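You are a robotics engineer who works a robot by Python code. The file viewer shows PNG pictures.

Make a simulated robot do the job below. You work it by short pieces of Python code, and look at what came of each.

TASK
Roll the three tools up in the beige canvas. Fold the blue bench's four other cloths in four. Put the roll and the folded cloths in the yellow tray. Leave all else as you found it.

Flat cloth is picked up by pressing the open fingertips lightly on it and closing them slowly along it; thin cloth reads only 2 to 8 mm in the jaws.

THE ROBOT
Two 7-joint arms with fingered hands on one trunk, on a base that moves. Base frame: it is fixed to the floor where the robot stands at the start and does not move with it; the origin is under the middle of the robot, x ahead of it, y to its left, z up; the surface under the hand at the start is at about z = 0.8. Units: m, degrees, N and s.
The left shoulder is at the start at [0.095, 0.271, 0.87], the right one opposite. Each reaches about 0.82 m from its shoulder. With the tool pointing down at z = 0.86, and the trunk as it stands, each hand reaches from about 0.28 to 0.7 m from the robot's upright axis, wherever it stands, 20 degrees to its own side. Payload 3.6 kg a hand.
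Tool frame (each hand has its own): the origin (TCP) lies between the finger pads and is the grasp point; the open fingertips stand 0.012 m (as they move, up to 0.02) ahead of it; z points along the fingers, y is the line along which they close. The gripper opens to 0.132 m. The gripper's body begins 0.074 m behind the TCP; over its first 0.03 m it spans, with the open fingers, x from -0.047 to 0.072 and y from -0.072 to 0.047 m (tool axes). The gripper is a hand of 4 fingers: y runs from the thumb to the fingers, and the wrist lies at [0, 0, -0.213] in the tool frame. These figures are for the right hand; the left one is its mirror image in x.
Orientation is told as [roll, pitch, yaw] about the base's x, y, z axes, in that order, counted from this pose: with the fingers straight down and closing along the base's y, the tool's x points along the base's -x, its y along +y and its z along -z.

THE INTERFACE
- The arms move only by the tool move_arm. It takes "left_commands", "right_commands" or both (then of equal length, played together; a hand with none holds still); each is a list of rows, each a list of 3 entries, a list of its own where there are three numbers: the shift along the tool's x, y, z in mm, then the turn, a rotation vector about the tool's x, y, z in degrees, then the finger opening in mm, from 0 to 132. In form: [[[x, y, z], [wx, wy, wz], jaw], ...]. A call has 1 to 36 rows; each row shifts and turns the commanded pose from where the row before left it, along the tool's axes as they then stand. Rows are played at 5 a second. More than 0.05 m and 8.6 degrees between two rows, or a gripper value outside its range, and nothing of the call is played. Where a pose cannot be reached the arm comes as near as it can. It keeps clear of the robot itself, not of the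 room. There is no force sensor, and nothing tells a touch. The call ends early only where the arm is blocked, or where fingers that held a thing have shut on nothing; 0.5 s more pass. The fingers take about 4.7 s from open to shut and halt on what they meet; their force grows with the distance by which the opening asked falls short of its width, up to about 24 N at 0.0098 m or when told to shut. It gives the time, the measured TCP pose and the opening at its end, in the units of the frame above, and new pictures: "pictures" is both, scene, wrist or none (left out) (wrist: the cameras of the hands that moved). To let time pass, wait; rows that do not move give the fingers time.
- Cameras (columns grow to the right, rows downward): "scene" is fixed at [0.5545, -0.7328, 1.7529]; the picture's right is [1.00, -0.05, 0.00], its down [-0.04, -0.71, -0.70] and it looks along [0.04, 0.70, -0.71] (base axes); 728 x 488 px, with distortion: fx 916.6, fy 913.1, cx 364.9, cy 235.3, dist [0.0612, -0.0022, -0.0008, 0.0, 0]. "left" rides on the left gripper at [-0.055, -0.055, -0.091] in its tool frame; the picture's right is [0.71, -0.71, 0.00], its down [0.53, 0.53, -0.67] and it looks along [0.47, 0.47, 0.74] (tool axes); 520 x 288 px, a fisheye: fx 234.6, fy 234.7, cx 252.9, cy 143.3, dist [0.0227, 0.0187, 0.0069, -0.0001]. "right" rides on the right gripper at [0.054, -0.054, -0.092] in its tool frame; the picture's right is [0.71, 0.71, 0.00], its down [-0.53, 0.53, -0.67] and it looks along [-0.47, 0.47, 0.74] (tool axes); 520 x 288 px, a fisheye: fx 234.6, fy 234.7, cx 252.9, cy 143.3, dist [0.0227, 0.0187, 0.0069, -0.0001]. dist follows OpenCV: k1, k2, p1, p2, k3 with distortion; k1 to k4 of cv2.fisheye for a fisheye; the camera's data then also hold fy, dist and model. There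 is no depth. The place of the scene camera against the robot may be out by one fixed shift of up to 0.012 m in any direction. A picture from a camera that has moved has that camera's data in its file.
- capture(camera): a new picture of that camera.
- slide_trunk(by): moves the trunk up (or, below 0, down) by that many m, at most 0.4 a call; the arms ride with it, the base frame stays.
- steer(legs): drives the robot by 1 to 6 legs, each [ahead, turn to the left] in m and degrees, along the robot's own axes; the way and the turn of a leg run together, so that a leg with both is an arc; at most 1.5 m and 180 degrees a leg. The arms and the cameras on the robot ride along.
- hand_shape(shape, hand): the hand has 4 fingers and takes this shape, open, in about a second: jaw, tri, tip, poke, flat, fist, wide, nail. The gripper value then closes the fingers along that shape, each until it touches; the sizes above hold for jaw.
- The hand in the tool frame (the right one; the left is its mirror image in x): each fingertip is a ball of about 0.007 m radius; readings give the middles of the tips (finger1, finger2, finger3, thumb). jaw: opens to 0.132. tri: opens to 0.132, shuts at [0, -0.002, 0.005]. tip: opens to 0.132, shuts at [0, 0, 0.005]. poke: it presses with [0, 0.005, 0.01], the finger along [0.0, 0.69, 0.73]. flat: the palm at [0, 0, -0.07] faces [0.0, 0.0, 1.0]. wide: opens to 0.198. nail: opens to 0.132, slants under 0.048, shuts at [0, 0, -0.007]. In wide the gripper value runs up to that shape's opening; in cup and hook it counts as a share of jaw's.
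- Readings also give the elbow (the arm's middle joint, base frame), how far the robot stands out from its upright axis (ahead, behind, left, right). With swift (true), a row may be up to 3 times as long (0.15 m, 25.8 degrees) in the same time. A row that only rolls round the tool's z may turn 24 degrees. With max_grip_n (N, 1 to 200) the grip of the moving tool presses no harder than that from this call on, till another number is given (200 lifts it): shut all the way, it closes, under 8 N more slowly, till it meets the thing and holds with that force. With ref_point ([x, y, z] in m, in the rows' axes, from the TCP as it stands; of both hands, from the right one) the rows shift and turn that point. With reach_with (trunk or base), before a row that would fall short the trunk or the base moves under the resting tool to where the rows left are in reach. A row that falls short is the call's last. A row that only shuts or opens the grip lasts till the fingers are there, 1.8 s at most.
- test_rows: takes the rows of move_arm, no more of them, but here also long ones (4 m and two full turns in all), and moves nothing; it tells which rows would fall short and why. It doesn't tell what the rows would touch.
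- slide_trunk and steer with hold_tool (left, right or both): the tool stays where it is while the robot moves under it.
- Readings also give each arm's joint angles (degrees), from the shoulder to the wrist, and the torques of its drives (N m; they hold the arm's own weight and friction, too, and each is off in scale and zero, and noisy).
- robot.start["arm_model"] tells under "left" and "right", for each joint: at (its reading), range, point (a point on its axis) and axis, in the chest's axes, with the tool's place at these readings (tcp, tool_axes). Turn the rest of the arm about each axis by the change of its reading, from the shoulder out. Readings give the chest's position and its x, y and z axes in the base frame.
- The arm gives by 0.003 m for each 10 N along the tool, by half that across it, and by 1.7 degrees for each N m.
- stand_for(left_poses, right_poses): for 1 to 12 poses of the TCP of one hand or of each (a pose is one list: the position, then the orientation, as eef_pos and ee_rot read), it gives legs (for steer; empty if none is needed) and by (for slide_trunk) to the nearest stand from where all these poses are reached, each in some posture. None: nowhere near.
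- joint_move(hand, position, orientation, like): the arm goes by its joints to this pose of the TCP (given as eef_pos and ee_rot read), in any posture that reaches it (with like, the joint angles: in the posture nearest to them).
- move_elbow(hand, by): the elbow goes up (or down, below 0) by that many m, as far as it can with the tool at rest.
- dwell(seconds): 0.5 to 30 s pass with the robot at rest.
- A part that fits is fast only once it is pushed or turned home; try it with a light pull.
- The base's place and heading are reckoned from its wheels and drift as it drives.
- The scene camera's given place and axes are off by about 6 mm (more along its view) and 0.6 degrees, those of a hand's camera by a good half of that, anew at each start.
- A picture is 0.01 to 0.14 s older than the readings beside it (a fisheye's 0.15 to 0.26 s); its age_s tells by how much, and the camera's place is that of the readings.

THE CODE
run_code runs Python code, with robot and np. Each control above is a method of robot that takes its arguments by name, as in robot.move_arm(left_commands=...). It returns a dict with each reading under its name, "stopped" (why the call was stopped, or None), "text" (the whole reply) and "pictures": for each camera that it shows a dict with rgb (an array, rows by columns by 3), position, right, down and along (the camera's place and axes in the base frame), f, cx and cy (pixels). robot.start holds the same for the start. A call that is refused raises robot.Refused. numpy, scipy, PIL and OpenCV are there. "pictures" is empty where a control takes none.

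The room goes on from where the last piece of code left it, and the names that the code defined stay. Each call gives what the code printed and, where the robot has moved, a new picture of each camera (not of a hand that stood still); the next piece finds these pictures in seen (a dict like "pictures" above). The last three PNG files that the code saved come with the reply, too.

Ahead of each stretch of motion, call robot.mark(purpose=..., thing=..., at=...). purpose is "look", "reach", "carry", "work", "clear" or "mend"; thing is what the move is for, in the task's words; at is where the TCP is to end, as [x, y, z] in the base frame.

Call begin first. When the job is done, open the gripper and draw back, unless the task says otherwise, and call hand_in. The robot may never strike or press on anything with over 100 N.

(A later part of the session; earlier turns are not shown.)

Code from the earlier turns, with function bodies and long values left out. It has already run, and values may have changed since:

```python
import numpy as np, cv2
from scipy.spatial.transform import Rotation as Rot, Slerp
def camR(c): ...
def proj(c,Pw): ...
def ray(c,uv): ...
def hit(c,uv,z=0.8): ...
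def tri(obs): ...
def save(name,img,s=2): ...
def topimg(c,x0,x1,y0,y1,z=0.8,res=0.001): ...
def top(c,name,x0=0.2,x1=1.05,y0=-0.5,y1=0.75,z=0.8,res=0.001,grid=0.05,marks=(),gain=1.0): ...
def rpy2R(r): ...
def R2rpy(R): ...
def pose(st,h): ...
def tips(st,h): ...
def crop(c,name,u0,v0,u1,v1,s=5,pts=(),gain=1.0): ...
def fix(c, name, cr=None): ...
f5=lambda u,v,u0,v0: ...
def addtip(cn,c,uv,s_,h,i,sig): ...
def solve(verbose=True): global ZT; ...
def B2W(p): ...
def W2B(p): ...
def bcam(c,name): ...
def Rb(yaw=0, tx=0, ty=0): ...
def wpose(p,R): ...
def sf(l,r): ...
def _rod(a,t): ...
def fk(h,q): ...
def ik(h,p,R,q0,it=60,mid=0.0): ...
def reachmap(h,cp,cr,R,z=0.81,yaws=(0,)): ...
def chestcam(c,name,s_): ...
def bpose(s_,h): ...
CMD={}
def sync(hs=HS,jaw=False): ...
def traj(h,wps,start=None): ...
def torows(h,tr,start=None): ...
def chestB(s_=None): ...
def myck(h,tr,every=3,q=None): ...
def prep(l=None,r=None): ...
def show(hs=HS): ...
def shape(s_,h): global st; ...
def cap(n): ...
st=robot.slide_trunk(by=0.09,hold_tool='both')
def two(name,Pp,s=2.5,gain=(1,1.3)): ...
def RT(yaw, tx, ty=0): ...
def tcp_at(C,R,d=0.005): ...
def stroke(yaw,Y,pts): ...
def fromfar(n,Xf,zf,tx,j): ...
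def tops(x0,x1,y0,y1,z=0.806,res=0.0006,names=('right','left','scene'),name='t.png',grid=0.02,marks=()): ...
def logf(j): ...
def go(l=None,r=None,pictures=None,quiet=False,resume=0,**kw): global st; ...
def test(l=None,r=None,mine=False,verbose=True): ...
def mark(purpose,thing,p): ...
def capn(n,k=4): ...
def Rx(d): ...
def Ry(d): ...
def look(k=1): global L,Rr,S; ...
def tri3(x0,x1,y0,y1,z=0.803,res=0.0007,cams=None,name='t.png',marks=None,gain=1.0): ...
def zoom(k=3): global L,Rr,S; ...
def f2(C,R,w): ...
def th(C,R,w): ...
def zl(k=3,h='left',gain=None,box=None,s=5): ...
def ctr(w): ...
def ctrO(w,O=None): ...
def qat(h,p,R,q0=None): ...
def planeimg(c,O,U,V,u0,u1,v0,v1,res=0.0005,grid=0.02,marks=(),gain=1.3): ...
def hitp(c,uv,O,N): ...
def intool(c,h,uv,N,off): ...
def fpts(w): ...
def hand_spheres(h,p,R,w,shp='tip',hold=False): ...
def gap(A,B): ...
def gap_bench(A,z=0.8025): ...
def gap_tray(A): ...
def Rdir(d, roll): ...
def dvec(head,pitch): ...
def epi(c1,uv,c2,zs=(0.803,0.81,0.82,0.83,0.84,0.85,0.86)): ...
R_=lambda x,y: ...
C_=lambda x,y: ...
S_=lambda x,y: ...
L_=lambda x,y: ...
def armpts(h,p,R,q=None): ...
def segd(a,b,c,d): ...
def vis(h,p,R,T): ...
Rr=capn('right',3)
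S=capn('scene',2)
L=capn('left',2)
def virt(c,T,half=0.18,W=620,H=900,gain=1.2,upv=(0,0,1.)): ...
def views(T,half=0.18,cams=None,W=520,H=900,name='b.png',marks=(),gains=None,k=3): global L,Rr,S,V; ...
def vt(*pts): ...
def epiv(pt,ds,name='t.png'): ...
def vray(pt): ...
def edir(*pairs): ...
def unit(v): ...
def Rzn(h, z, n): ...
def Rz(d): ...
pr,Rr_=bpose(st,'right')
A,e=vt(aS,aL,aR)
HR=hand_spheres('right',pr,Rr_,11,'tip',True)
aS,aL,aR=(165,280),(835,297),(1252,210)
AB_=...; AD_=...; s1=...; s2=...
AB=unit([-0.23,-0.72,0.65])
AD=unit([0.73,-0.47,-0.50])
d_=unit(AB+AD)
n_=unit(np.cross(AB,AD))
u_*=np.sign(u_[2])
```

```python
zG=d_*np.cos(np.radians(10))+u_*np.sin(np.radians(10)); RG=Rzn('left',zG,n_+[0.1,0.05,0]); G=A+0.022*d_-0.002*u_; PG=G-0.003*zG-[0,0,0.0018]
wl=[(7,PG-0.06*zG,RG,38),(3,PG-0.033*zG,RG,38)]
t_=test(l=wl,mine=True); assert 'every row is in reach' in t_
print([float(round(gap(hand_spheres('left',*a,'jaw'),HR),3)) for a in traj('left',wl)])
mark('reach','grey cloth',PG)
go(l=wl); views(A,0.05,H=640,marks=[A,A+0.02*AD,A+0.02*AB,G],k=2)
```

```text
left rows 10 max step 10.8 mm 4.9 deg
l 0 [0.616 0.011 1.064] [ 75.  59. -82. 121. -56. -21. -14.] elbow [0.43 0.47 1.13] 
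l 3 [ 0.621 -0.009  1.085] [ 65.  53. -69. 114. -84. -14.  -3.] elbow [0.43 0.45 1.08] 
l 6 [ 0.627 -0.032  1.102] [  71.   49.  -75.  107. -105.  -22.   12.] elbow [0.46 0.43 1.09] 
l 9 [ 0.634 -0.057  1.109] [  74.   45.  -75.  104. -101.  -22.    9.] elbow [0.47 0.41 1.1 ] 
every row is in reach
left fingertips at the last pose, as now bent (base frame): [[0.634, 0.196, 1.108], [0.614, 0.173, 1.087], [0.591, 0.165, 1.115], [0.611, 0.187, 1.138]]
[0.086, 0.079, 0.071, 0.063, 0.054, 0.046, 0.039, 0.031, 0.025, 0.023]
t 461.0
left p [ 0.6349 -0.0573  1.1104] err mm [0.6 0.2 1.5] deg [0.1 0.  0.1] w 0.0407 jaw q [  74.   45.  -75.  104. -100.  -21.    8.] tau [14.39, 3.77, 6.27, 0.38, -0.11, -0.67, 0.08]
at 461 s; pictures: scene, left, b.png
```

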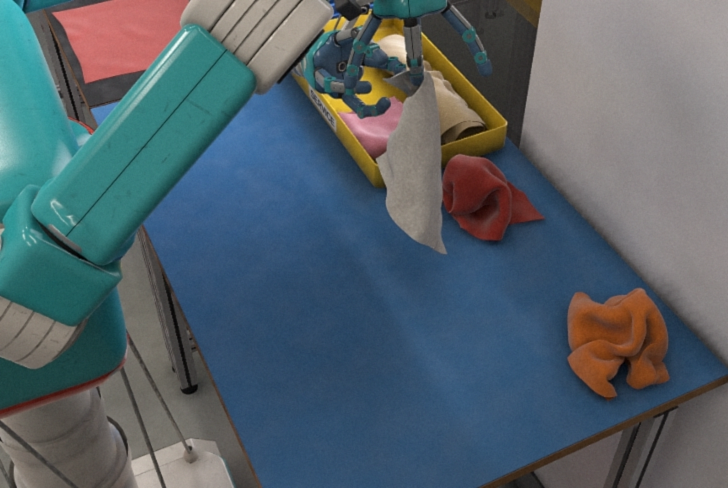

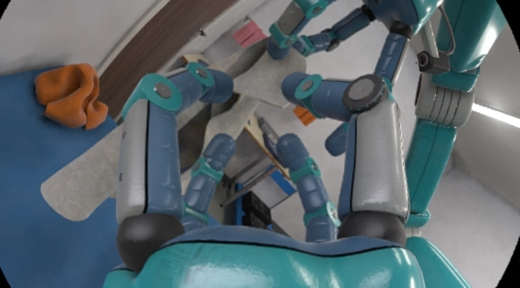

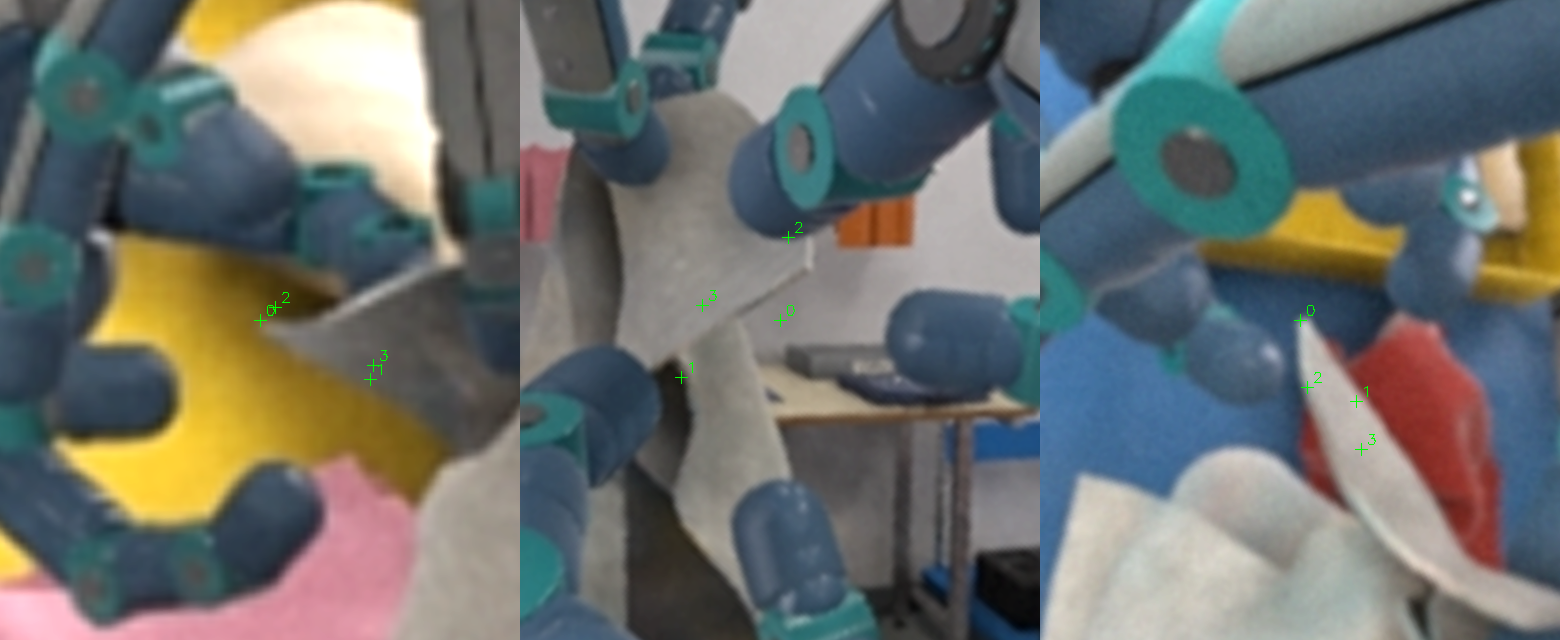

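```python
print(vt((812,268),(1302,318)),vt((812,268),(258,320)))
Pl,rl=vray((812,268)); A2=vt((812,268),(1302,318))[0]; A2=Pl+rl*((A2-Pl)@rl); print(A2,(A2-A)*1000,[round(float((A2-A)@v*1000),1) for v in (d_,u_,n_)])
pl,Rl_=bpose(st,'left'); tl=W2B(tips(st,'left')); tr_=W2B(tips(st,'right'))
print('A2 rel left',[round(float((A2-pl)@v*1000),1) for v in (zG,np.cross(zG,n_),n_)])
views(A,0.05,H=640,cams=(S,L,Rr),gains=(1.2,1.3,1.5),marks=[A2]+list(tl)+list(tr_))
```

```text
(array([ 0.6296, -0.0738,  1.1269]), array([0.0012, 0.0012])) (array([ 0.6275, -0.0815,  1.1266]), array([0.0012, 0.0012]))
[ 0.6284 -0.0735  1.1265] [-5.7506 -2.2836  8.0221] [0.8, 10.1, 0.4]
A2 rel left [17.3, 16.2, 0.1]
at 461 s; pictures: b.png
```

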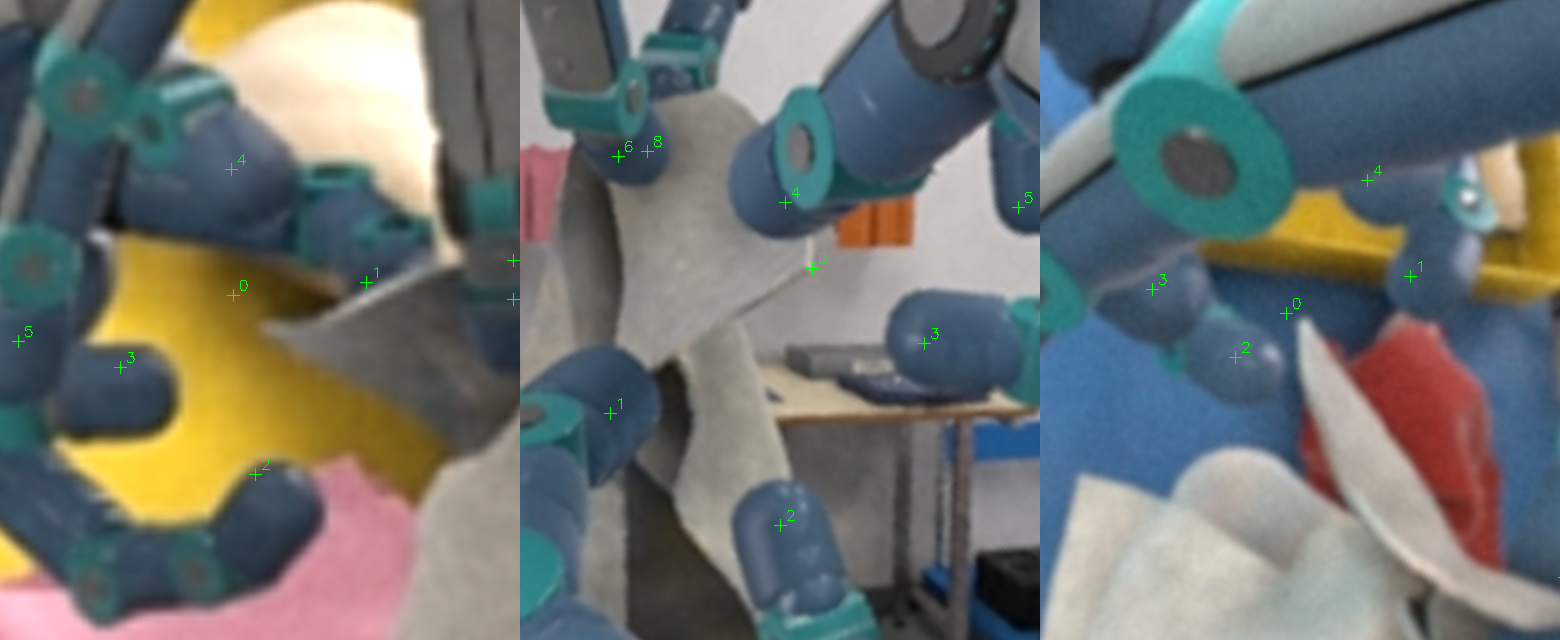

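```python
AD_,s_=edir(((812,268),(700,338)),((1302,318),(1385,425))); print(AD_)
for ang in (10,18,26):
  z=d_*np.cos(np.radians(ang))+u_*np.sin(np.radians(ang)); R=Rzn('left',z,n_+[0.1,0.05,0])
  for a,b in ((0.020,-0.002),(0.021,-0.005),(0.024,-0.006)):
    G_=A2+a*d_+b*u_; p=G_-0.003*z
    print(ang,a,b,[float(round(min(gap(hand_spheres('left',p-t*z,R,w,'jaw'),HR) for t in (0,0.01,0.02,0.04)),4)) for w in (11,24,32,40)])
```

```text
[ 0.757 -0.389 -0.526]
10 0.02 -0.002 [0.0031, 0.0008, -0.0014, -0.0032]
10 0.021 -0.005 [0.0053, 0.0028, 0.0012, -0.0007]
10 0.024 -0.006 [0.0051, 0.0023, 0.001, -0.0002]
18 0.02 -0.002 [0.009, 0.0058, 0.0038, 0.0021]
18 0.021 -0.005 [0.0112, 0.0084, 0.0064, 0.0047]
18 0.024 -0.006 [0.0107, 0.0086, 0.0067, 0.0048]
26 0.02 -0.002 [0.0108, 0.0087, 0.0083, 0.0062]
26 0.021 -0.005 [0.0113, 0.0099, 0.01, 0.0091]
26 0.024 -0.006 [0.0098, 0.0089, 0.0092, 0.0101]
at 461 s; pictures: none, as the robot has not moved
```

```python
zG=d_*np.cos(np.radians(20))+u_*np.sin(np.radians(20)); RG=Rzn('left',zG,n_+[0.1,0.05,0]); G=A2+0.022*d_-0.005*u_; PG=G-0.003*zG-[0,0,0.0016]
wl=[(3,PG-0.016*zG,RG,36),(3,PG,RG,32)]
t_=test(l=wl); assert 'every row is in reach' in t_
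print([float(round(gap(hand_spheres('left',*a,'jaw'),HR),3)) for a in traj('left',wl)])
go(l=wl,max_grip_n=15); views(G,0.05,H=640,k=2,marks=[G])
```

```text
left rows 6 max step 7.5 mm 3.9 deg
every row is in reach
left fingertips at the last pose, as now bent (base frame): [[0.651, 0.165, 1.124], [0.632, 0.143, 1.102], [0.606, 0.139, 1.128], [0.626, 0.161, 1.15]]
[0.02, 0.017, 0.015, 0.013, 0.011, 0.009]
t 462.7
left p [ 0.6399 -0.0901  1.1242] err mm [0.3 0.  1.6] deg [ 0.2  0.1 -0.3] w 0.0306 jaw q [  79.   38.  -81.   92. -114.  -35.   24.] tau [15.71, 3.33, 6.37, -0.13, 0.15, -0.47, 0.02]
at 463 s; pictures: scene, left, b.png
```

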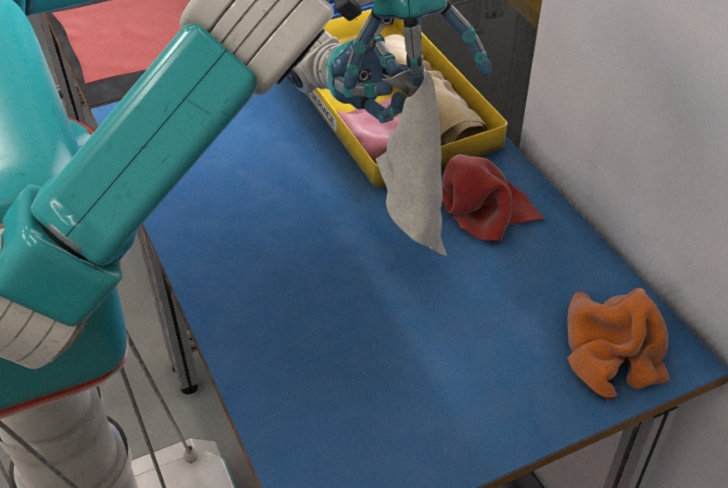

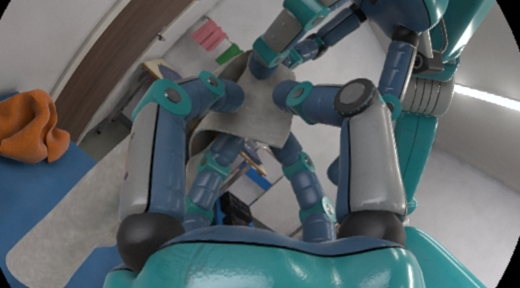

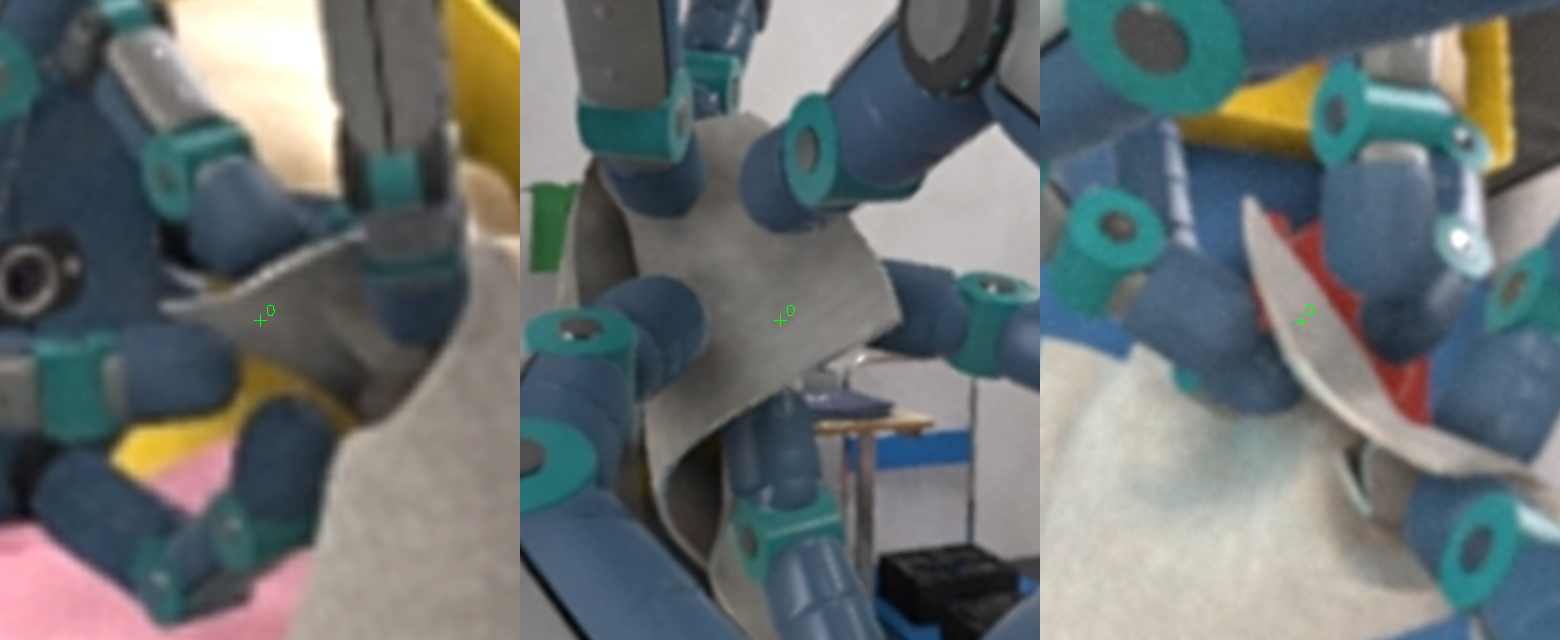

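```python
go(l=[(1,None,None,0)],max_grip_n=15,quiet=True); print(st['left_gripper_width']); go(l=[(1,None,None,0)],max_grip_n=24); views(G,0.05,H=640,k=2)
```

```text
0.0
t 465.7
left p [ 0.6398 -0.09    1.1243] err mm [0.2 0.  1.7] deg [ 0.2  0.1 -0.3] w 0.0 jaw q [  79.   38.  -81.   92. -114.  -35.   24.] tau [15.31, 3.3, 6.11, -0.33, 0.04, -0.57, 0.05]
at 466 s; pictures: scene, left, b.png
```

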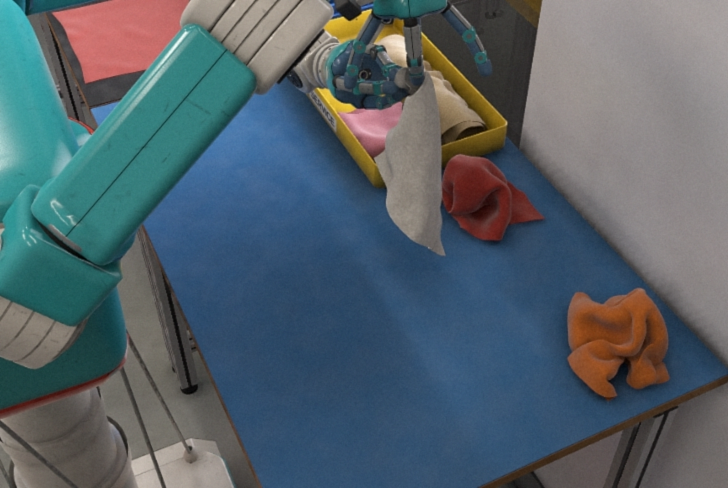

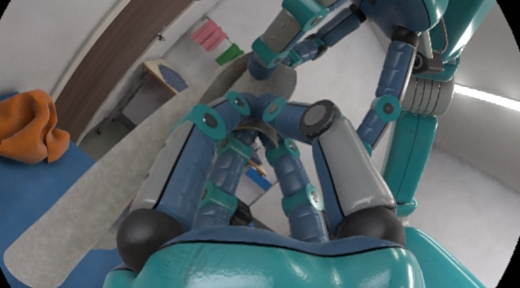

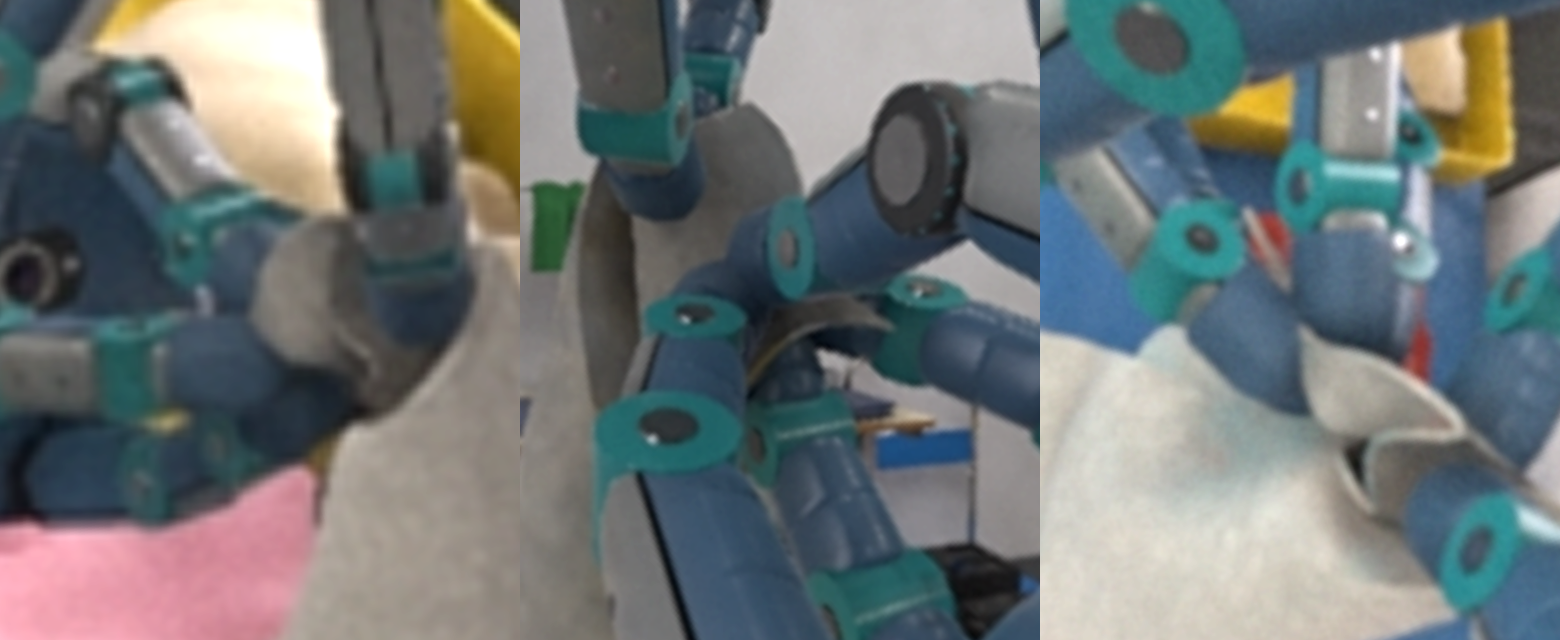

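```python
L=capn('left',4); crop(L,'b.png',190,50,330,190,7,gain=1.6); print(st['left_fingertips']); print(st['text'][:1500])
```

```text
[[-0.0073, 0.0003, 0.0083], [-0.0001, 0.0056, 0.0078], [0.0075, 0.0002, 0.0078], [-0.0007, -0.0074, 0.0071]]
t: 465.7
left_eef_pos: [0.6269, 0.1562, 1.1243]
left_ee_rot: [-111.6, 4.4, 28.9]
left_gripper_width: 0.0
left_shape: jaw
left_fingertips: [[-0.0073, 0.0003, 0.0083], [-0.0001, 0.0056, 0.0078], [0.0075, 0.0002, 0.0078], [-0.0007, -0.0074, 0.0071]]
left_joint angles: [79.4, 37.6, -81.2, 92.4, -113.9, -34.6, 23.5]
left_joint torques: [15.31, 3.3, 6.11, -0.33, 0.04, -0.57, 0.05]
left_elbow: [0.317, 0.518, 1.109]
right_eef_pos: [0.6498, 0.1385, 1.151]
right_ee_rot: [-12.1, -7.3, -4.0]
right_gripper_width: 0.011
right_shape: tip
right_fingertips: [[0.0752, -0.0001, 0.0044], [-0.0003, 0.0059, 0.0024], [-0.0754, -0.0001, 0.004], [-0.0001, -0.0078, 0.003]]
right_joint angles: [133.3, 28.4, -115.4, 61.2, 133.8, -94.6, -18.4]
right_joint torques: [14.68, 6.14, 2.64, -3.05, -0.18, -0.18, -0.1]
right_elbow: [0.4961, -0.0752, 1.358]
left joints allow a turn about the tool's z of: [230.0, -150.0]
trunk travel left (down, up): [-0.405, 0.27]
robot x, y, heading: [0.1399, 0.0501, 22.3]
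stands out: [0.59, 0.26, 0.44, 0.34]
chest position: [0.1467, 0.0473, 1.1285]
chest axes: [[0.9245, 0.3794, -0.0368], [-0.3797, 0.9251, 0.0], [0.034, 0.014, 0.9993]]
at 466 s; pictures: b.png
```

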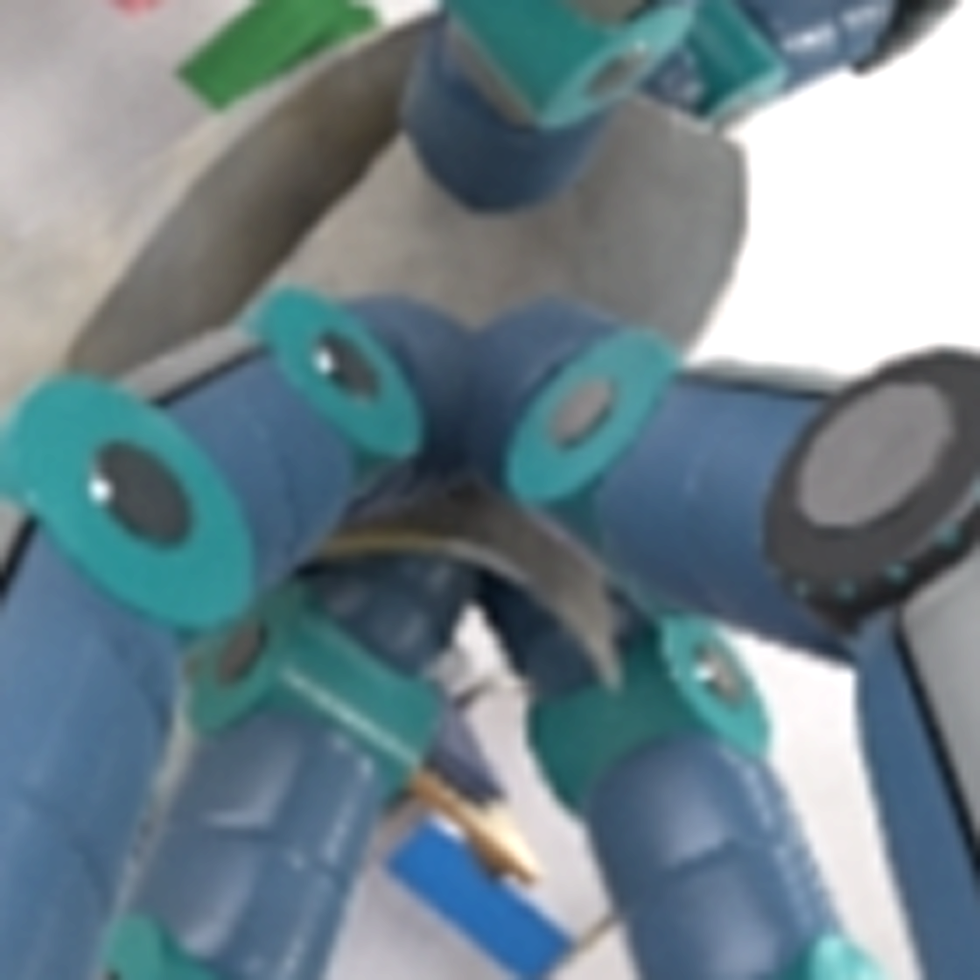

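```python
go(l=[(5,PG-0.024*zG,RG,None)]); views(G-0.01*zG,0.05,H=640,k=2); crop(L,'t.png',190,50,330,190,5,gain=1.6); print(st['left_fingertips'])
```

```text
t 467.1
left p [ 0.636  -0.0716  1.1191] err mm [-0.1 -3.5  5.4] deg [-0.  -0.2 -0.4] w 0.0 jaw q [  78.   40.  -82.   95. -115.  -36.   24.] tau [11.16, 5.46, 3.21, -0.62, -0.26, -0.17, 0.03]
[[-0.0073, 0.0003, 0.0083], [-0.0001, 0.0056, 0.0078], [0.0075, 0.0002, 0.0078], [-0.0004, -0.007, 0.006]]
at 470 s; pictures: scene, right, left, b.png, t.png
```

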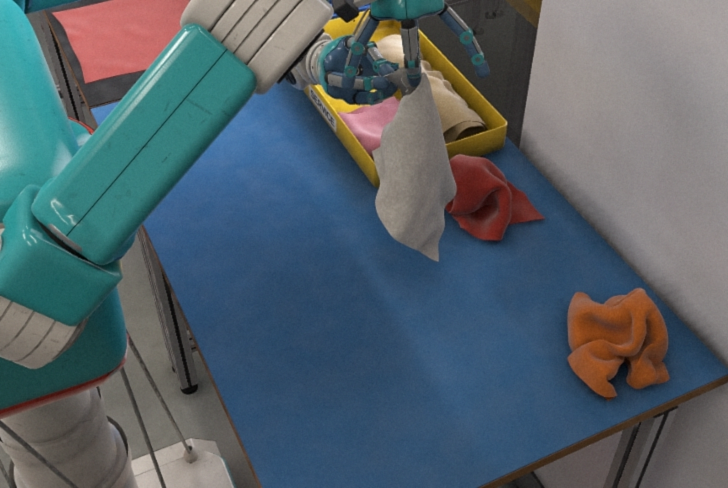

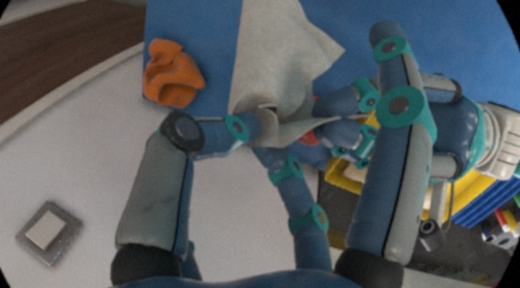

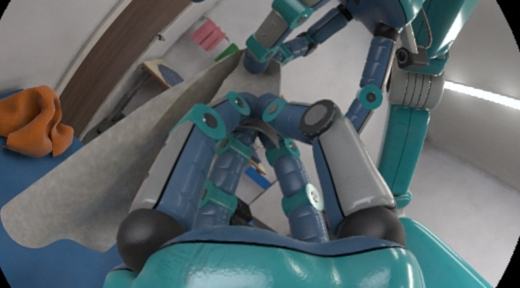

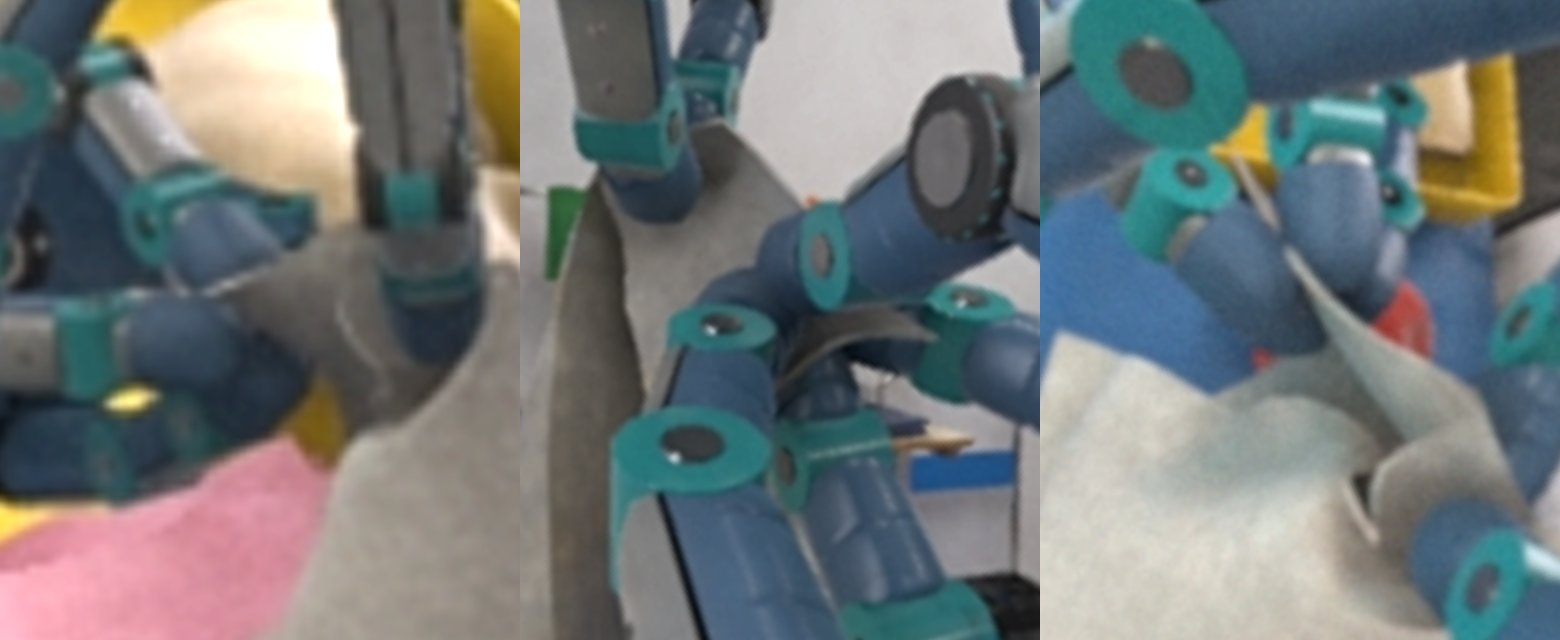

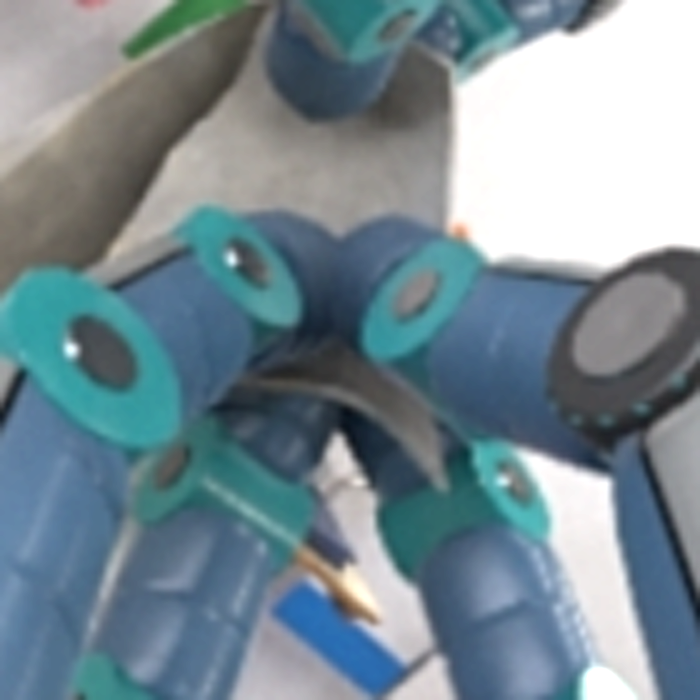

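```python
pr0,Rr0_,_=CMD['right']; pl0,Rl0,_=CMD['left']
PLh=np.array([0.635,0.01,1.14]); RLh=Rb(45,5,-32)
RRs=Rdir(dvec(68,18),0); PRs=np.array([0.60,-0.17,0.985])
Rm=Slerp([0,1],Rot.from_matrix(np.array([Rr0_,RRs])))([0.08,0.5]).as_matrix()
wr=[(6,pr0,Rr0_,34),(4,pr0+[0.003,-0.03,0.028],Rm[0],44),(9,(0.63,-0.20,1.11),Rm[1],44),(10,PRs,RRs,44)]
wl=[(2,pl0+0.008*zG,Rl0,None),(4,None,None,None),(5,pl0+[0,0.025,0.0],Rl0,None),(14,PLh,RLh,None)]
t_=test(l=wl,r=wr,mine=True); assert t_.count('out of reach')==0
tr,n=prep(wl,wr)
print([float(round(gap(hand_spheres('left',a[0],a[1],0,'jaw'),hand_spheres('right',*b,'tip')),3)) for a,b in zip(tr['left'],tr['right'])])
```

```text
left rows 29 max step 8.5 mm 7.2 deg
l 0 [ 0.637 -0.072  1.115] [  79.   40.  -83.   94. -114.  -37.   23.] elbow [0.48 0.38 1.11] 
l 3 [ 0.637 -0.075  1.117] [  81.   40.  -86.   94. -111.  -39.   21.] elbow [0.49 0.37 1.12] 
l 6 [ 0.637 -0.073  1.116] [  82.   40.  -88.   94. -109.  -40.   21.] elbow [0.49 0.37 1.12] 
l 9 [ 0.636 -0.05   1.114] [  83.   44.  -90.   96. -110.  -43.   22.] elbow [0.48 0.39 1.13] 
l 12 [ 0.636 -0.033  1.115] [  86.   50.  -92.  102. -107.  -36.   25.] elbow [0.47 0.41 1.16] 
l 15 [ 0.636 -0.019  1.121] [  99.   57.  -98.  108. -108.  -21.   41.] elbow [0.45 0.42 1.23] 
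l 18 [ 0.635 -0.007  1.128] [ 129.   53. -125.  106. -124.  -21.   81.] elbow [0.41 0.37 1.35] 
l 21 [0.635 0.003 1.136] [ 147.   38. -145.   97. -140.  -36.  118.] elbow [0.37 0.28 1.41] 
l 24 [0.635 0.01  1.14 ] [ 149.   30. -147.   85. -158.  -50.  143.] elbow [0.37 0.24 1.41] 
l 27 [0.635 0.01  1.14 ] [ 149.   30. -147.   85. -158.  -50.  143.] elbow [0.37 0.24 1.41] 
l 28 [0.635 0.01  1.14 ] [ 149.   30. -147.   85. -158.  -50.  143.] elbow [0.37 0.24 1.41] 
right rows 29 max step 16.2 mm 6.4 deg
r 0 [ 0.655 -0.115  1.15 ] [ 130.   30. -108.   61.  128.  -97.  -16.] elbow [ 0.44 -0.26  1.35] 
r 3 [ 0.655 -0.115  1.15 ] [ 125.   31.  -99.   61.  120. -102.  -13.] elbow [ 0.45 -0.27  1.33] 
r 6 [ 0.655 -0.118  1.154] [ 124.   32.  -96.   63.  117. -102.  -13.] elbow [ 0.46 -0.28  1.33] 
r 9 [ 0.658 -0.145  1.178] [125.  40. -93.  70. 114. -99. -17.] elbow [ 0.44 -0.32  1.34] 
r 12 [ 0.653 -0.168  1.167] [122.  53. -89.  89. 107. -88. -20.] elbow [ 0.43 -0.39  1.33] 
r 15 [ 0.641 -0.19   1.14 ] [115.  67. -84. 108.  98. -75. -25.] elbow [ 0.4  -0.46  1.31] 
r 18 [ 0.63 -0.2   1.11] [104.  77. -79. 121.  89. -60. -33.] elbow [ 0.37 -0.52  1.27] 
r 21 [ 0.62  -0.194  1.072] [ 90.  84. -77. 129.  80. -40. -44.] elbow [ 0.35 -0.55  1.23] 
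r 24 [ 0.609 -0.182  1.027] [ 77.  86. -79. 129.  76. -17. -64.] elbow [ 0.34 -0.56  1.2 ] 
r 27 [ 0.602 -0.172  0.992] [  47.   77.  -53.  122.  115.  -17. -126.] elbow [ 0.33 -0.57  1.1 ] 
r 28 [ 0.6   -0.17   0.985] [  37.   71.  -41.  119.  117.  -24. -134.] elbow [ 0.32 -0.56  1.06] 
every row is in reach
left fingertips at the last pose, as now bent (base frame): [[0.59, 0.249, 1.133], [0.582, 0.245, 1.132], [0.583, 0.237, 1.137], [0.592, 0.242, 1.14]]
right fingertips at the last pose, as now bent (base frame): [[0.62, 0.048, 0.913], [0.614, 0.069, 0.985], [0.62, 0.094, 1.055], [0.627, 0.069, 0.985]]
[0.033, 0.028, 0.027, 0.025, 0.024, 0.023, 0.029, 0.044, 0.062, 0.076, 0.086, 0.092, 0.096, 0.101, 0.107, 0.114, 0.122, 0.13, 0.139, 0.146, 0.155, 0.161, 0.156, 0.152, 0.151, 0.149, 0.149, 0.151, 0.154]
at 470 s; pictures: scene
```

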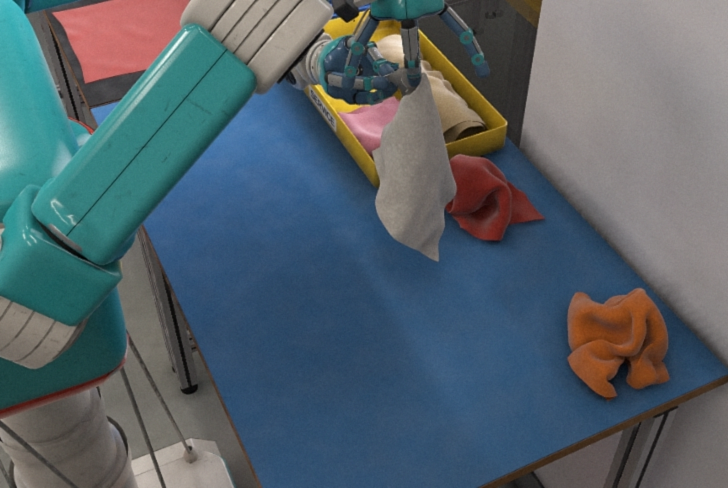

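```python
def RLz(head,pitch,tilt=0.0):
    z=dvec(head,pitch); l=unit(np.cross([0,0,1.],z)); return Rzn('left',z,l+tilt*np.cross(z,l))
RLh=Rb(48,12,-36)
RRs=Rdir(dvec(80,24),0); PRs=np.array([0.625,-0.155,0.99])
Rm=Slerp([0,1],Rot.from_matrix(np.array([Rr0_,RRs])))([0.08,0.5]).as_matrix()
wr=[(6,pr0,Rr0_,34),(4,pr0+[0.003,-0.03,0.028],Rm[0],44),(9,(0.64,-0.195,1.11),Rm[1],44),(10,PRs,RRs,44)]
for h1,h2 in ((-62,-58),(-56,-50)):
    wl=[(2,pl0+0.008*zG,Rl0,None),(5,None,None,None),(6,pl0+[0,0.03,0.0],RLz(h1,-3,0.35),None),(5,(0.635,-0.02,1.125),RLz(h2,22,0.15),None),(9,PLh,RLh,None)]
    myck('left',traj('left',wl),every=2)
myck('right',traj('right',wr))
```

```text
l 0 [ 0.637 -0.072  1.115] [  79.   40.  -83.   94. -114.  -37.   23.] elbow [0.48 0.38 1.11] 
l 2 [ 0.637 -0.075  1.117] [  80.   40.  -85.   94. -111.  -38.   22.] elbow [0.49 0.37 1.12] 
l 4 [ 0.637 -0.075  1.117] [  81.   40.  -87.   94. -110.  -39.   21.] elbow [0.49 0.37 1.12] 
l 6 [ 0.637 -0.075  1.117] [  82.   40.  -88.   94. -109.  -40.   21.] elbow [0.49 0.37 1.12] 
l 8 [ 0.637 -0.068  1.116] [ 80.  43. -84. 101. -98. -32.  14.] elbow [0.48 0.39 1.12] 
l 10 [ 0.637 -0.052  1.115] [ 78.  48. -79. 110. -71. -22.  -6.] elbow [0.47 0.41 1.12] 
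l 12 [ 0.636 -0.038  1.114] [ 88.  53. -87. 116. -42. -26. -20.] elbow [0.46 0.42 1.18] 
l 14 [ 0.636 -0.03   1.117] [101.  56. -95. 119. -21. -23. -25.] elbow [0.45 0.42 1.24] 
l 16 [ 0.635 -0.023  1.123] [ 115.   56. -105.  118.   -2.  -17.  -27.] elbow [0.43 0.4  1.3 ] 
l 18 [ 0.635 -0.016  1.127] [ 127.   54. -114.  115.   10.   -7.  -30.] elbow [0.41 0.38 1.34] 
l 20 [ 0.635 -0.008  1.131] [ 136.   51. -123.  110.   11.    6.  -29.] elbow [0.4  0.36 1.37] 
l 22 [ 0.635 -0.001  1.135] [ 140.   48. -128.  104.    3.   17.  -22.] elbow [0.39 0.34 1.39] 
l 24 [0.635 0.006 1.138] [ 140.   48. -126.   99.   -9.   28.  -13.] elbow [0.39 0.33 1.39] 
l 26 [0.635 0.01  1.14 ] [ 136.   48. -119.   94.  -21.   38.   -5.] elbow [0.4  0.34 1.38] 
l 0 [ 0.637 -0.072  1.115] [  79.   40.  -83.   94. -114.  -37.   23.] elbow [0.48 0.38 1.11] 
l 2 [ 0.637 -0.075  1.117] [  80.   40.  -85.   94. -111.  -38.   22.] elbow [0.49 0.37 1.12] 
l 4 [ 0.637 -0.075  1.117] [  81.   40.  -87.   94. -110.  -39.   21.] elbow [0.49 0.37 1.12] 
l 6 [ 0.637 -0.075  1.117] [  82.   40.  -88.   94. -109.  -40.   21.] elbow [0.49 0.37 1.12] 
l 8 [ 0.637 -0.068  1.116] [ 79.  43. -82. 102. -95. -30.   9.] elbow [0.48 0.39 1.12] 
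l 10 [ 0.637 -0.052  1.115] [ 78.  48. -79. 112. -58. -25. -20.] elbow [0.47 0.41 1.12] 
l 12 [ 0.636 -0.038  1.114] [ 89.  51. -87. 120. -30. -34. -32.] elbow [0.47 0.41 1.18] 
l 14 [ 0.636 -0.03   1.117] [ 99.  54. -92. 122.  -8. -34. -37.] elbow [0.46 0.41 1.23] 
l 16 [ 0.635 -0.023  1.123] [111.  55. -98. 122.  14. -30. -41.] elbow [0.44 0.4  1.28] 
l 18 [ 0.635 -0.016  1.127] [ 122.   55. -106.  118.   33.  -20.  -52.] elbow [0.42 0.39 1.33] 
l 20 [ 0.635 -0.008  1.131] [ 138.   50. -125.  113.   48.   -1.  -62.] elbow [0.39 0.35 1.38] 
l 22 [ 0.635 -0.001  1.135] [ 148.   42. -139.  106.   38.   17.  -49.] elbow [0.36 0.3  1.42] 
l 24 [0.635 0.006 1.138] [ 148.   41. -139.   99.   18.   27.  -34.] elbow [0.37 0.3  1.42] 
l 26 [0.635 0.01  1.14 ] [ 144.   43. -132.   94.   -0.   36.  -21.] elbow [0.38 0.31 1.4 ] 
r 0 [ 0.655 -0.115  1.15 ] [ 130.   30. -108.   61.  128.  -97.  -16.] elbow [ 0.44 -0.26  1.35] 
r 3 [ 0.655 -0.115  1.15 ] [ 125.   31.  -99.   61.  120. -102.  -13.] elbow [ 0.45 -0.27  1.33] 
r 6 [ 0.655 -0.118  1.154] [ 124.   32.  -96.   63.  117. -102.  -13.] elbow [ 0.46 -0.28  1.33] 
r 9 [ 0.658 -0.145  1.178] [125.  40. -93.  70. 114. -99. -18.] elbow [ 0.44 -0.32  1.34] 
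r 12 [ 0.654 -0.167  1.167] [121.  53. -88.  87. 109. -89. -24.] elbow [ 0.43 -0.39  1.33] 
r 15 [ 0.647 -0.186  1.14 ] [113.  65. -82. 104. 102. -76. -33.] elbow [ 0.41 -0.46  1.3 ] 
r 18 [ 0.64  -0.195  1.11 ] [102.  75. -76. 114.  97. -61. -46.] elbow [ 0.38 -0.51  1.26] 
r 21 [ 0.635 -0.187  1.074] [ 87.  80. -71. 119.  98. -44. -67.] elbow [ 0.37 -0.54  1.22] 
r 24 [ 0.629 -0.171  1.03 ] [  69.   77.  -63.  117.  110.  -33. -102.] elbow [ 0.37 -0.55  1.16] 
r 27 [ 0.626 -0.157  0.996] [  48.   65.  -43.  108.  119.  -42. -134.] elbow [ 0.37 -0.54  1.07] 
r 28 [ 0.625 -0.155  0.99 ] [  44.   60.  -37.  105.  118.  -48. -140.] elbow [ 0.37 -0.53  1.04]
at 470 s; pictures: none, as the robot has not moved
```

```python
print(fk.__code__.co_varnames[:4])
src='''
def fkB(h,q):
    cp,cr=chestB(); p,R,ps=fk(h,q); return cp+cr@p,cr@R
def qfor(h,p,R,seed):
    cp,cr=chestB(); q=np.array(seed,float)
    q,e,ps=ik(h,cr.T@(np.array(p)-cp),cr.T@R,q,mid=0.0)
    return q,e
def jtraj(h,n,p1,R1,q1,j1=None,start=None,q0=None,lin=0.5):
    p0,R0,j0=start or CMD[h]; q0=qfor(h,p0,R0,st[h+'_joint angles'] if q0 is None else q0)[0]; j1=j0 if j1 is None else j1
    t=np.arange(1,n+1)/n; s=0.5*t+0.5*(3*t*t-2*t**3); out=[]
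    a,Ra=fkB(h,q0); b,Rb_=fkB(h,q1)
    for u in s:
        p,R=fkB(h,q0*(1-u)+np.array(q1)*u)
        p=p+(p0-a)*(1-u)+(np.array(p1)-b)*u; p=(1-lin)*p+lin*(p0*(1-u)+np.array(p1)*u)
        E=Rot.from_rotvec(Rot.from_matrix(R0@Ra.T).as_rotvec()*(1-u)+Rot.from_matrix(R1@Rb_.T).as_rotvec()*u).as_matrix()
        out.append((p,E@R,j0*(1-u)+j1*u))
    return out
'''
exec(src); open('/workdir/runs/start0/lib11.py','a').write(src)
q1,e=qfor('left',PLh,RLh,[100,55,-80,95,-75,55,5]); print(np.round(q1),e)
a=traj('left',[(2,pl0+0.008*zG,Rl0,None),(5,None,None,None)])
b=jtraj('left',20,PLh,RLh,q1,start=a[-1])
for p,R,j in b: print(np.round(p,3),np.round(R[:,2],2))
myck('left',a+b,every=2)
```

```text
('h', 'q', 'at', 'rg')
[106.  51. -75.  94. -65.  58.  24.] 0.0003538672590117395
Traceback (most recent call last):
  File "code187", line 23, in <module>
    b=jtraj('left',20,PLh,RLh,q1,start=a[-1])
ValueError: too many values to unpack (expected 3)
at 470 s; pictures: none, as the robot has not moved
```

```python
o=fk('left',q1); print([np.shape(x) for x in o])
src='''
def fkB(h,q):
    cp,cr=chestB(); o=fk(h,q); return cp+cr@o[0],cr@o[1]
'''
exec(src); open('/workdir/runs/start0/lib11.py','a').write(src)
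b=jtraj('left',20,PLh,RLh,q1,start=a[-1])
for p,R,j in b: print(np.round(p,3),np.round(R[:,2],2))
myck('left',a+b,every=2)
```

```text
[(3,), (3, 3), (7, 3), (7, 3)]
[ 0.641 -0.075  1.117] [ 0.17 -0.93  0.34]
[ 0.645 -0.074  1.118] [ 0.2  -0.93  0.29]
[ 0.65  -0.073  1.118] [ 0.23 -0.94  0.24]
[ 0.655 -0.071  1.119] [ 0.27 -0.95  0.19]
[ 0.659 -0.068  1.119] [ 0.3  -0.95  0.12]
[ 0.663 -0.065  1.12 ] [ 0.33 -0.94  0.05]
[ 0.667 -0.061  1.121] [ 0.36 -0.93 -0.02]
[ 0.67  -0.057  1.121] [ 0.38 -0.92 -0.1 ]
[ 0.671 -0.052  1.122] [ 0.4  -0.9  -0.18]
[ 0.672 -0.046  1.123] [ 0.4  -0.88 -0.26]
[ 0.671 -0.041  1.124] [ 0.4  -0.85 -0.34]
[ 0.669 -0.034  1.125] [ 0.39 -0.82 -0.41]
[ 0.666 -0.028  1.126] [ 0.38 -0.79 -0.48]
[ 0.662 -0.022  1.128] [ 0.36 -0.76 -0.55]
[ 0.658 -0.015  1.13 ] [ 0.33 -0.72 -0.61]
[ 0.653 -0.009  1.132] [ 0.3  -0.69 -0.66]
[ 0.648 -0.004  1.134] [ 0.27 -0.66 -0.7 ]
[0.643 0.002 1.136] [ 0.24 -0.63 -0.74]
[0.639 0.006 1.138] [ 0.22 -0.6  -0.77]
[0.635 0.01  1.14 ] [ 0.19 -0.58 -0.79]
l 0 [ 0.637 -0.072  1.115] [  79.   40.  -83.   94. -114.  -37.   23.] elbow [0.48 0.38 1.11] 
l 2 [ 0.637 -0.075  1.117] [  80.   40.  -85.   94. -111.  -38.   22.] elbow [0.49 0.37 1.12] 
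l 4 [ 0.637 -0.075  1.117] [  81.   40.  -87.   94. -110.  -39.   21.] elbow [0.49 0.37 1.12] 
l 6 [ 0.637 -0.075  1.117] [  82.   40.  -88.   94. -109.  -40.   21.] elbow [0.49 0.37 1.12] 
l 8 [ 0.645 -0.074  1.118] [  84.   42.  -87.   96. -104.  -34.   19.] elbow [0.48 0.38 1.14] 
l 10 [ 0.655 -0.071  1.119] [ 85.  44. -85.  99. -97. -25.  15.] elbow [0.48 0.39 1.15] 
l 12 [ 0.663 -0.065  1.12 ] [ 86.  47. -82. 102. -82. -13.   5.] elbow [0.48 0.4  1.16] 
l 14 [ 0.67  -0.057  1.121] [ 97.  50. -91. 104. -59. -10.  -6.] elbow [0.47 0.39 1.22] 
l 16 [ 0.672 -0.046  1.123] [ 109.   51. -101.  104.  -47.   -6.   -7.] elbow [0.46 0.38 1.27] 
l 18 [ 0.669 -0.034  1.125] [ 118.   51. -107.  103.  -41.    2.   -3.] elbow [0.44 0.37 1.31] 
l 20 [ 0.662 -0.022  1.128] [ 123.   51. -109.  102.  -41.   13.    3.] elbow [0.43 0.37 1.33] 
l 22 [ 0.653 -0.009  1.132] [ 124.   52. -106.   99.  -43.   26.    8.] elbow [0.43 0.37 1.33] 
l 24 [0.643 0.002 1.136] [ 123.   52. -101.   97.  -46.   37.   12.] elbow [0.43 0.37 1.33] 
l 26 [0.635 0.01  1.14 ] [121.  52. -96.  95. -48.  46.  14.] elbow [0.43 0.37 1.33]
at 470 s; pictures: none, as the robot has not moved
```

```python
a=traj('left',[(2,pl0+0.008*zG,Rl0,None),(7,None,None,None)]); b=jtraj('left',20,PLh,RLh,q1,start=a[-1],lin=0.65); tl_=a+b
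t_=test(l=tl_,r=wr); assert t_.count('out of reach')==0
tr,n=prep(tl_,wr)
g_=[float(round(gap(hand_spheres('left',a[0],a[1],0,'jaw'),hand_spheres('right',*b,'tip')),3)) for a,b in zip(tr['left'],tr['right'])]; print(g_); assert min(g_)>0.015
mark('work','grey cloth',PLh)
go(l=tl_,r=wr); views((0.635,0.0,1.0),0.19,k=1)
```

```text
left rows 29 max step 6.8 mm 5.0 deg
right rows 29 max step 15.7 mm 6.8 deg
every row is in reach
left fingertips at the last pose, as now bent (base frame): [[0.591, 0.249, 1.133], [0.583, 0.244, 1.132], [0.585, 0.236, 1.138], [0.593, 0.243, 1.14]]
right fingertips at the last pose, as now bent (base frame): [[0.643, 0.064, 0.92], [0.631, 0.09, 0.99], [0.63, 0.123, 1.057], [0.644, 0.093, 0.99]]
[0.033, 0.028, 0.027, 0.025, 0.024, 0.023, 0.027, 0.038, 0.049, 0.055, 0.058, 0.06, 0.063, 0.068, 0.074, 0.081, 0.09, 0.099, 0.109, 0.117, 0.12, 0.116, 0.113, 0.111, 0.111, 0.113, 0.117, 0.122, 0.127]
t 477.0
left p [0.6352 0.0098 1.1417] err mm [ 0.2 -0.2  1.7] deg [-0.1 -0.1 -0.2] w 0.0 jaw q [ 133.   50. -114.   94.  -28.   40.    1.] tau [13.15, 1.98, 4.55, -4.37, 0.09, -0.39, 0.04]
right p [ 0.6243 -0.1557  0.9911] err mm [-0.7 -0.7  1.1] deg [-0.  -0.   0.2] w 0.0418 tip q [  59.   70.  -61.  106.  140.  -36. -154.] tau [12.85, 7.09, 5.65, 1.44, 0.23, 0.33, -0.11]
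at 479 s; pictures: scene, right, left, b.png
```

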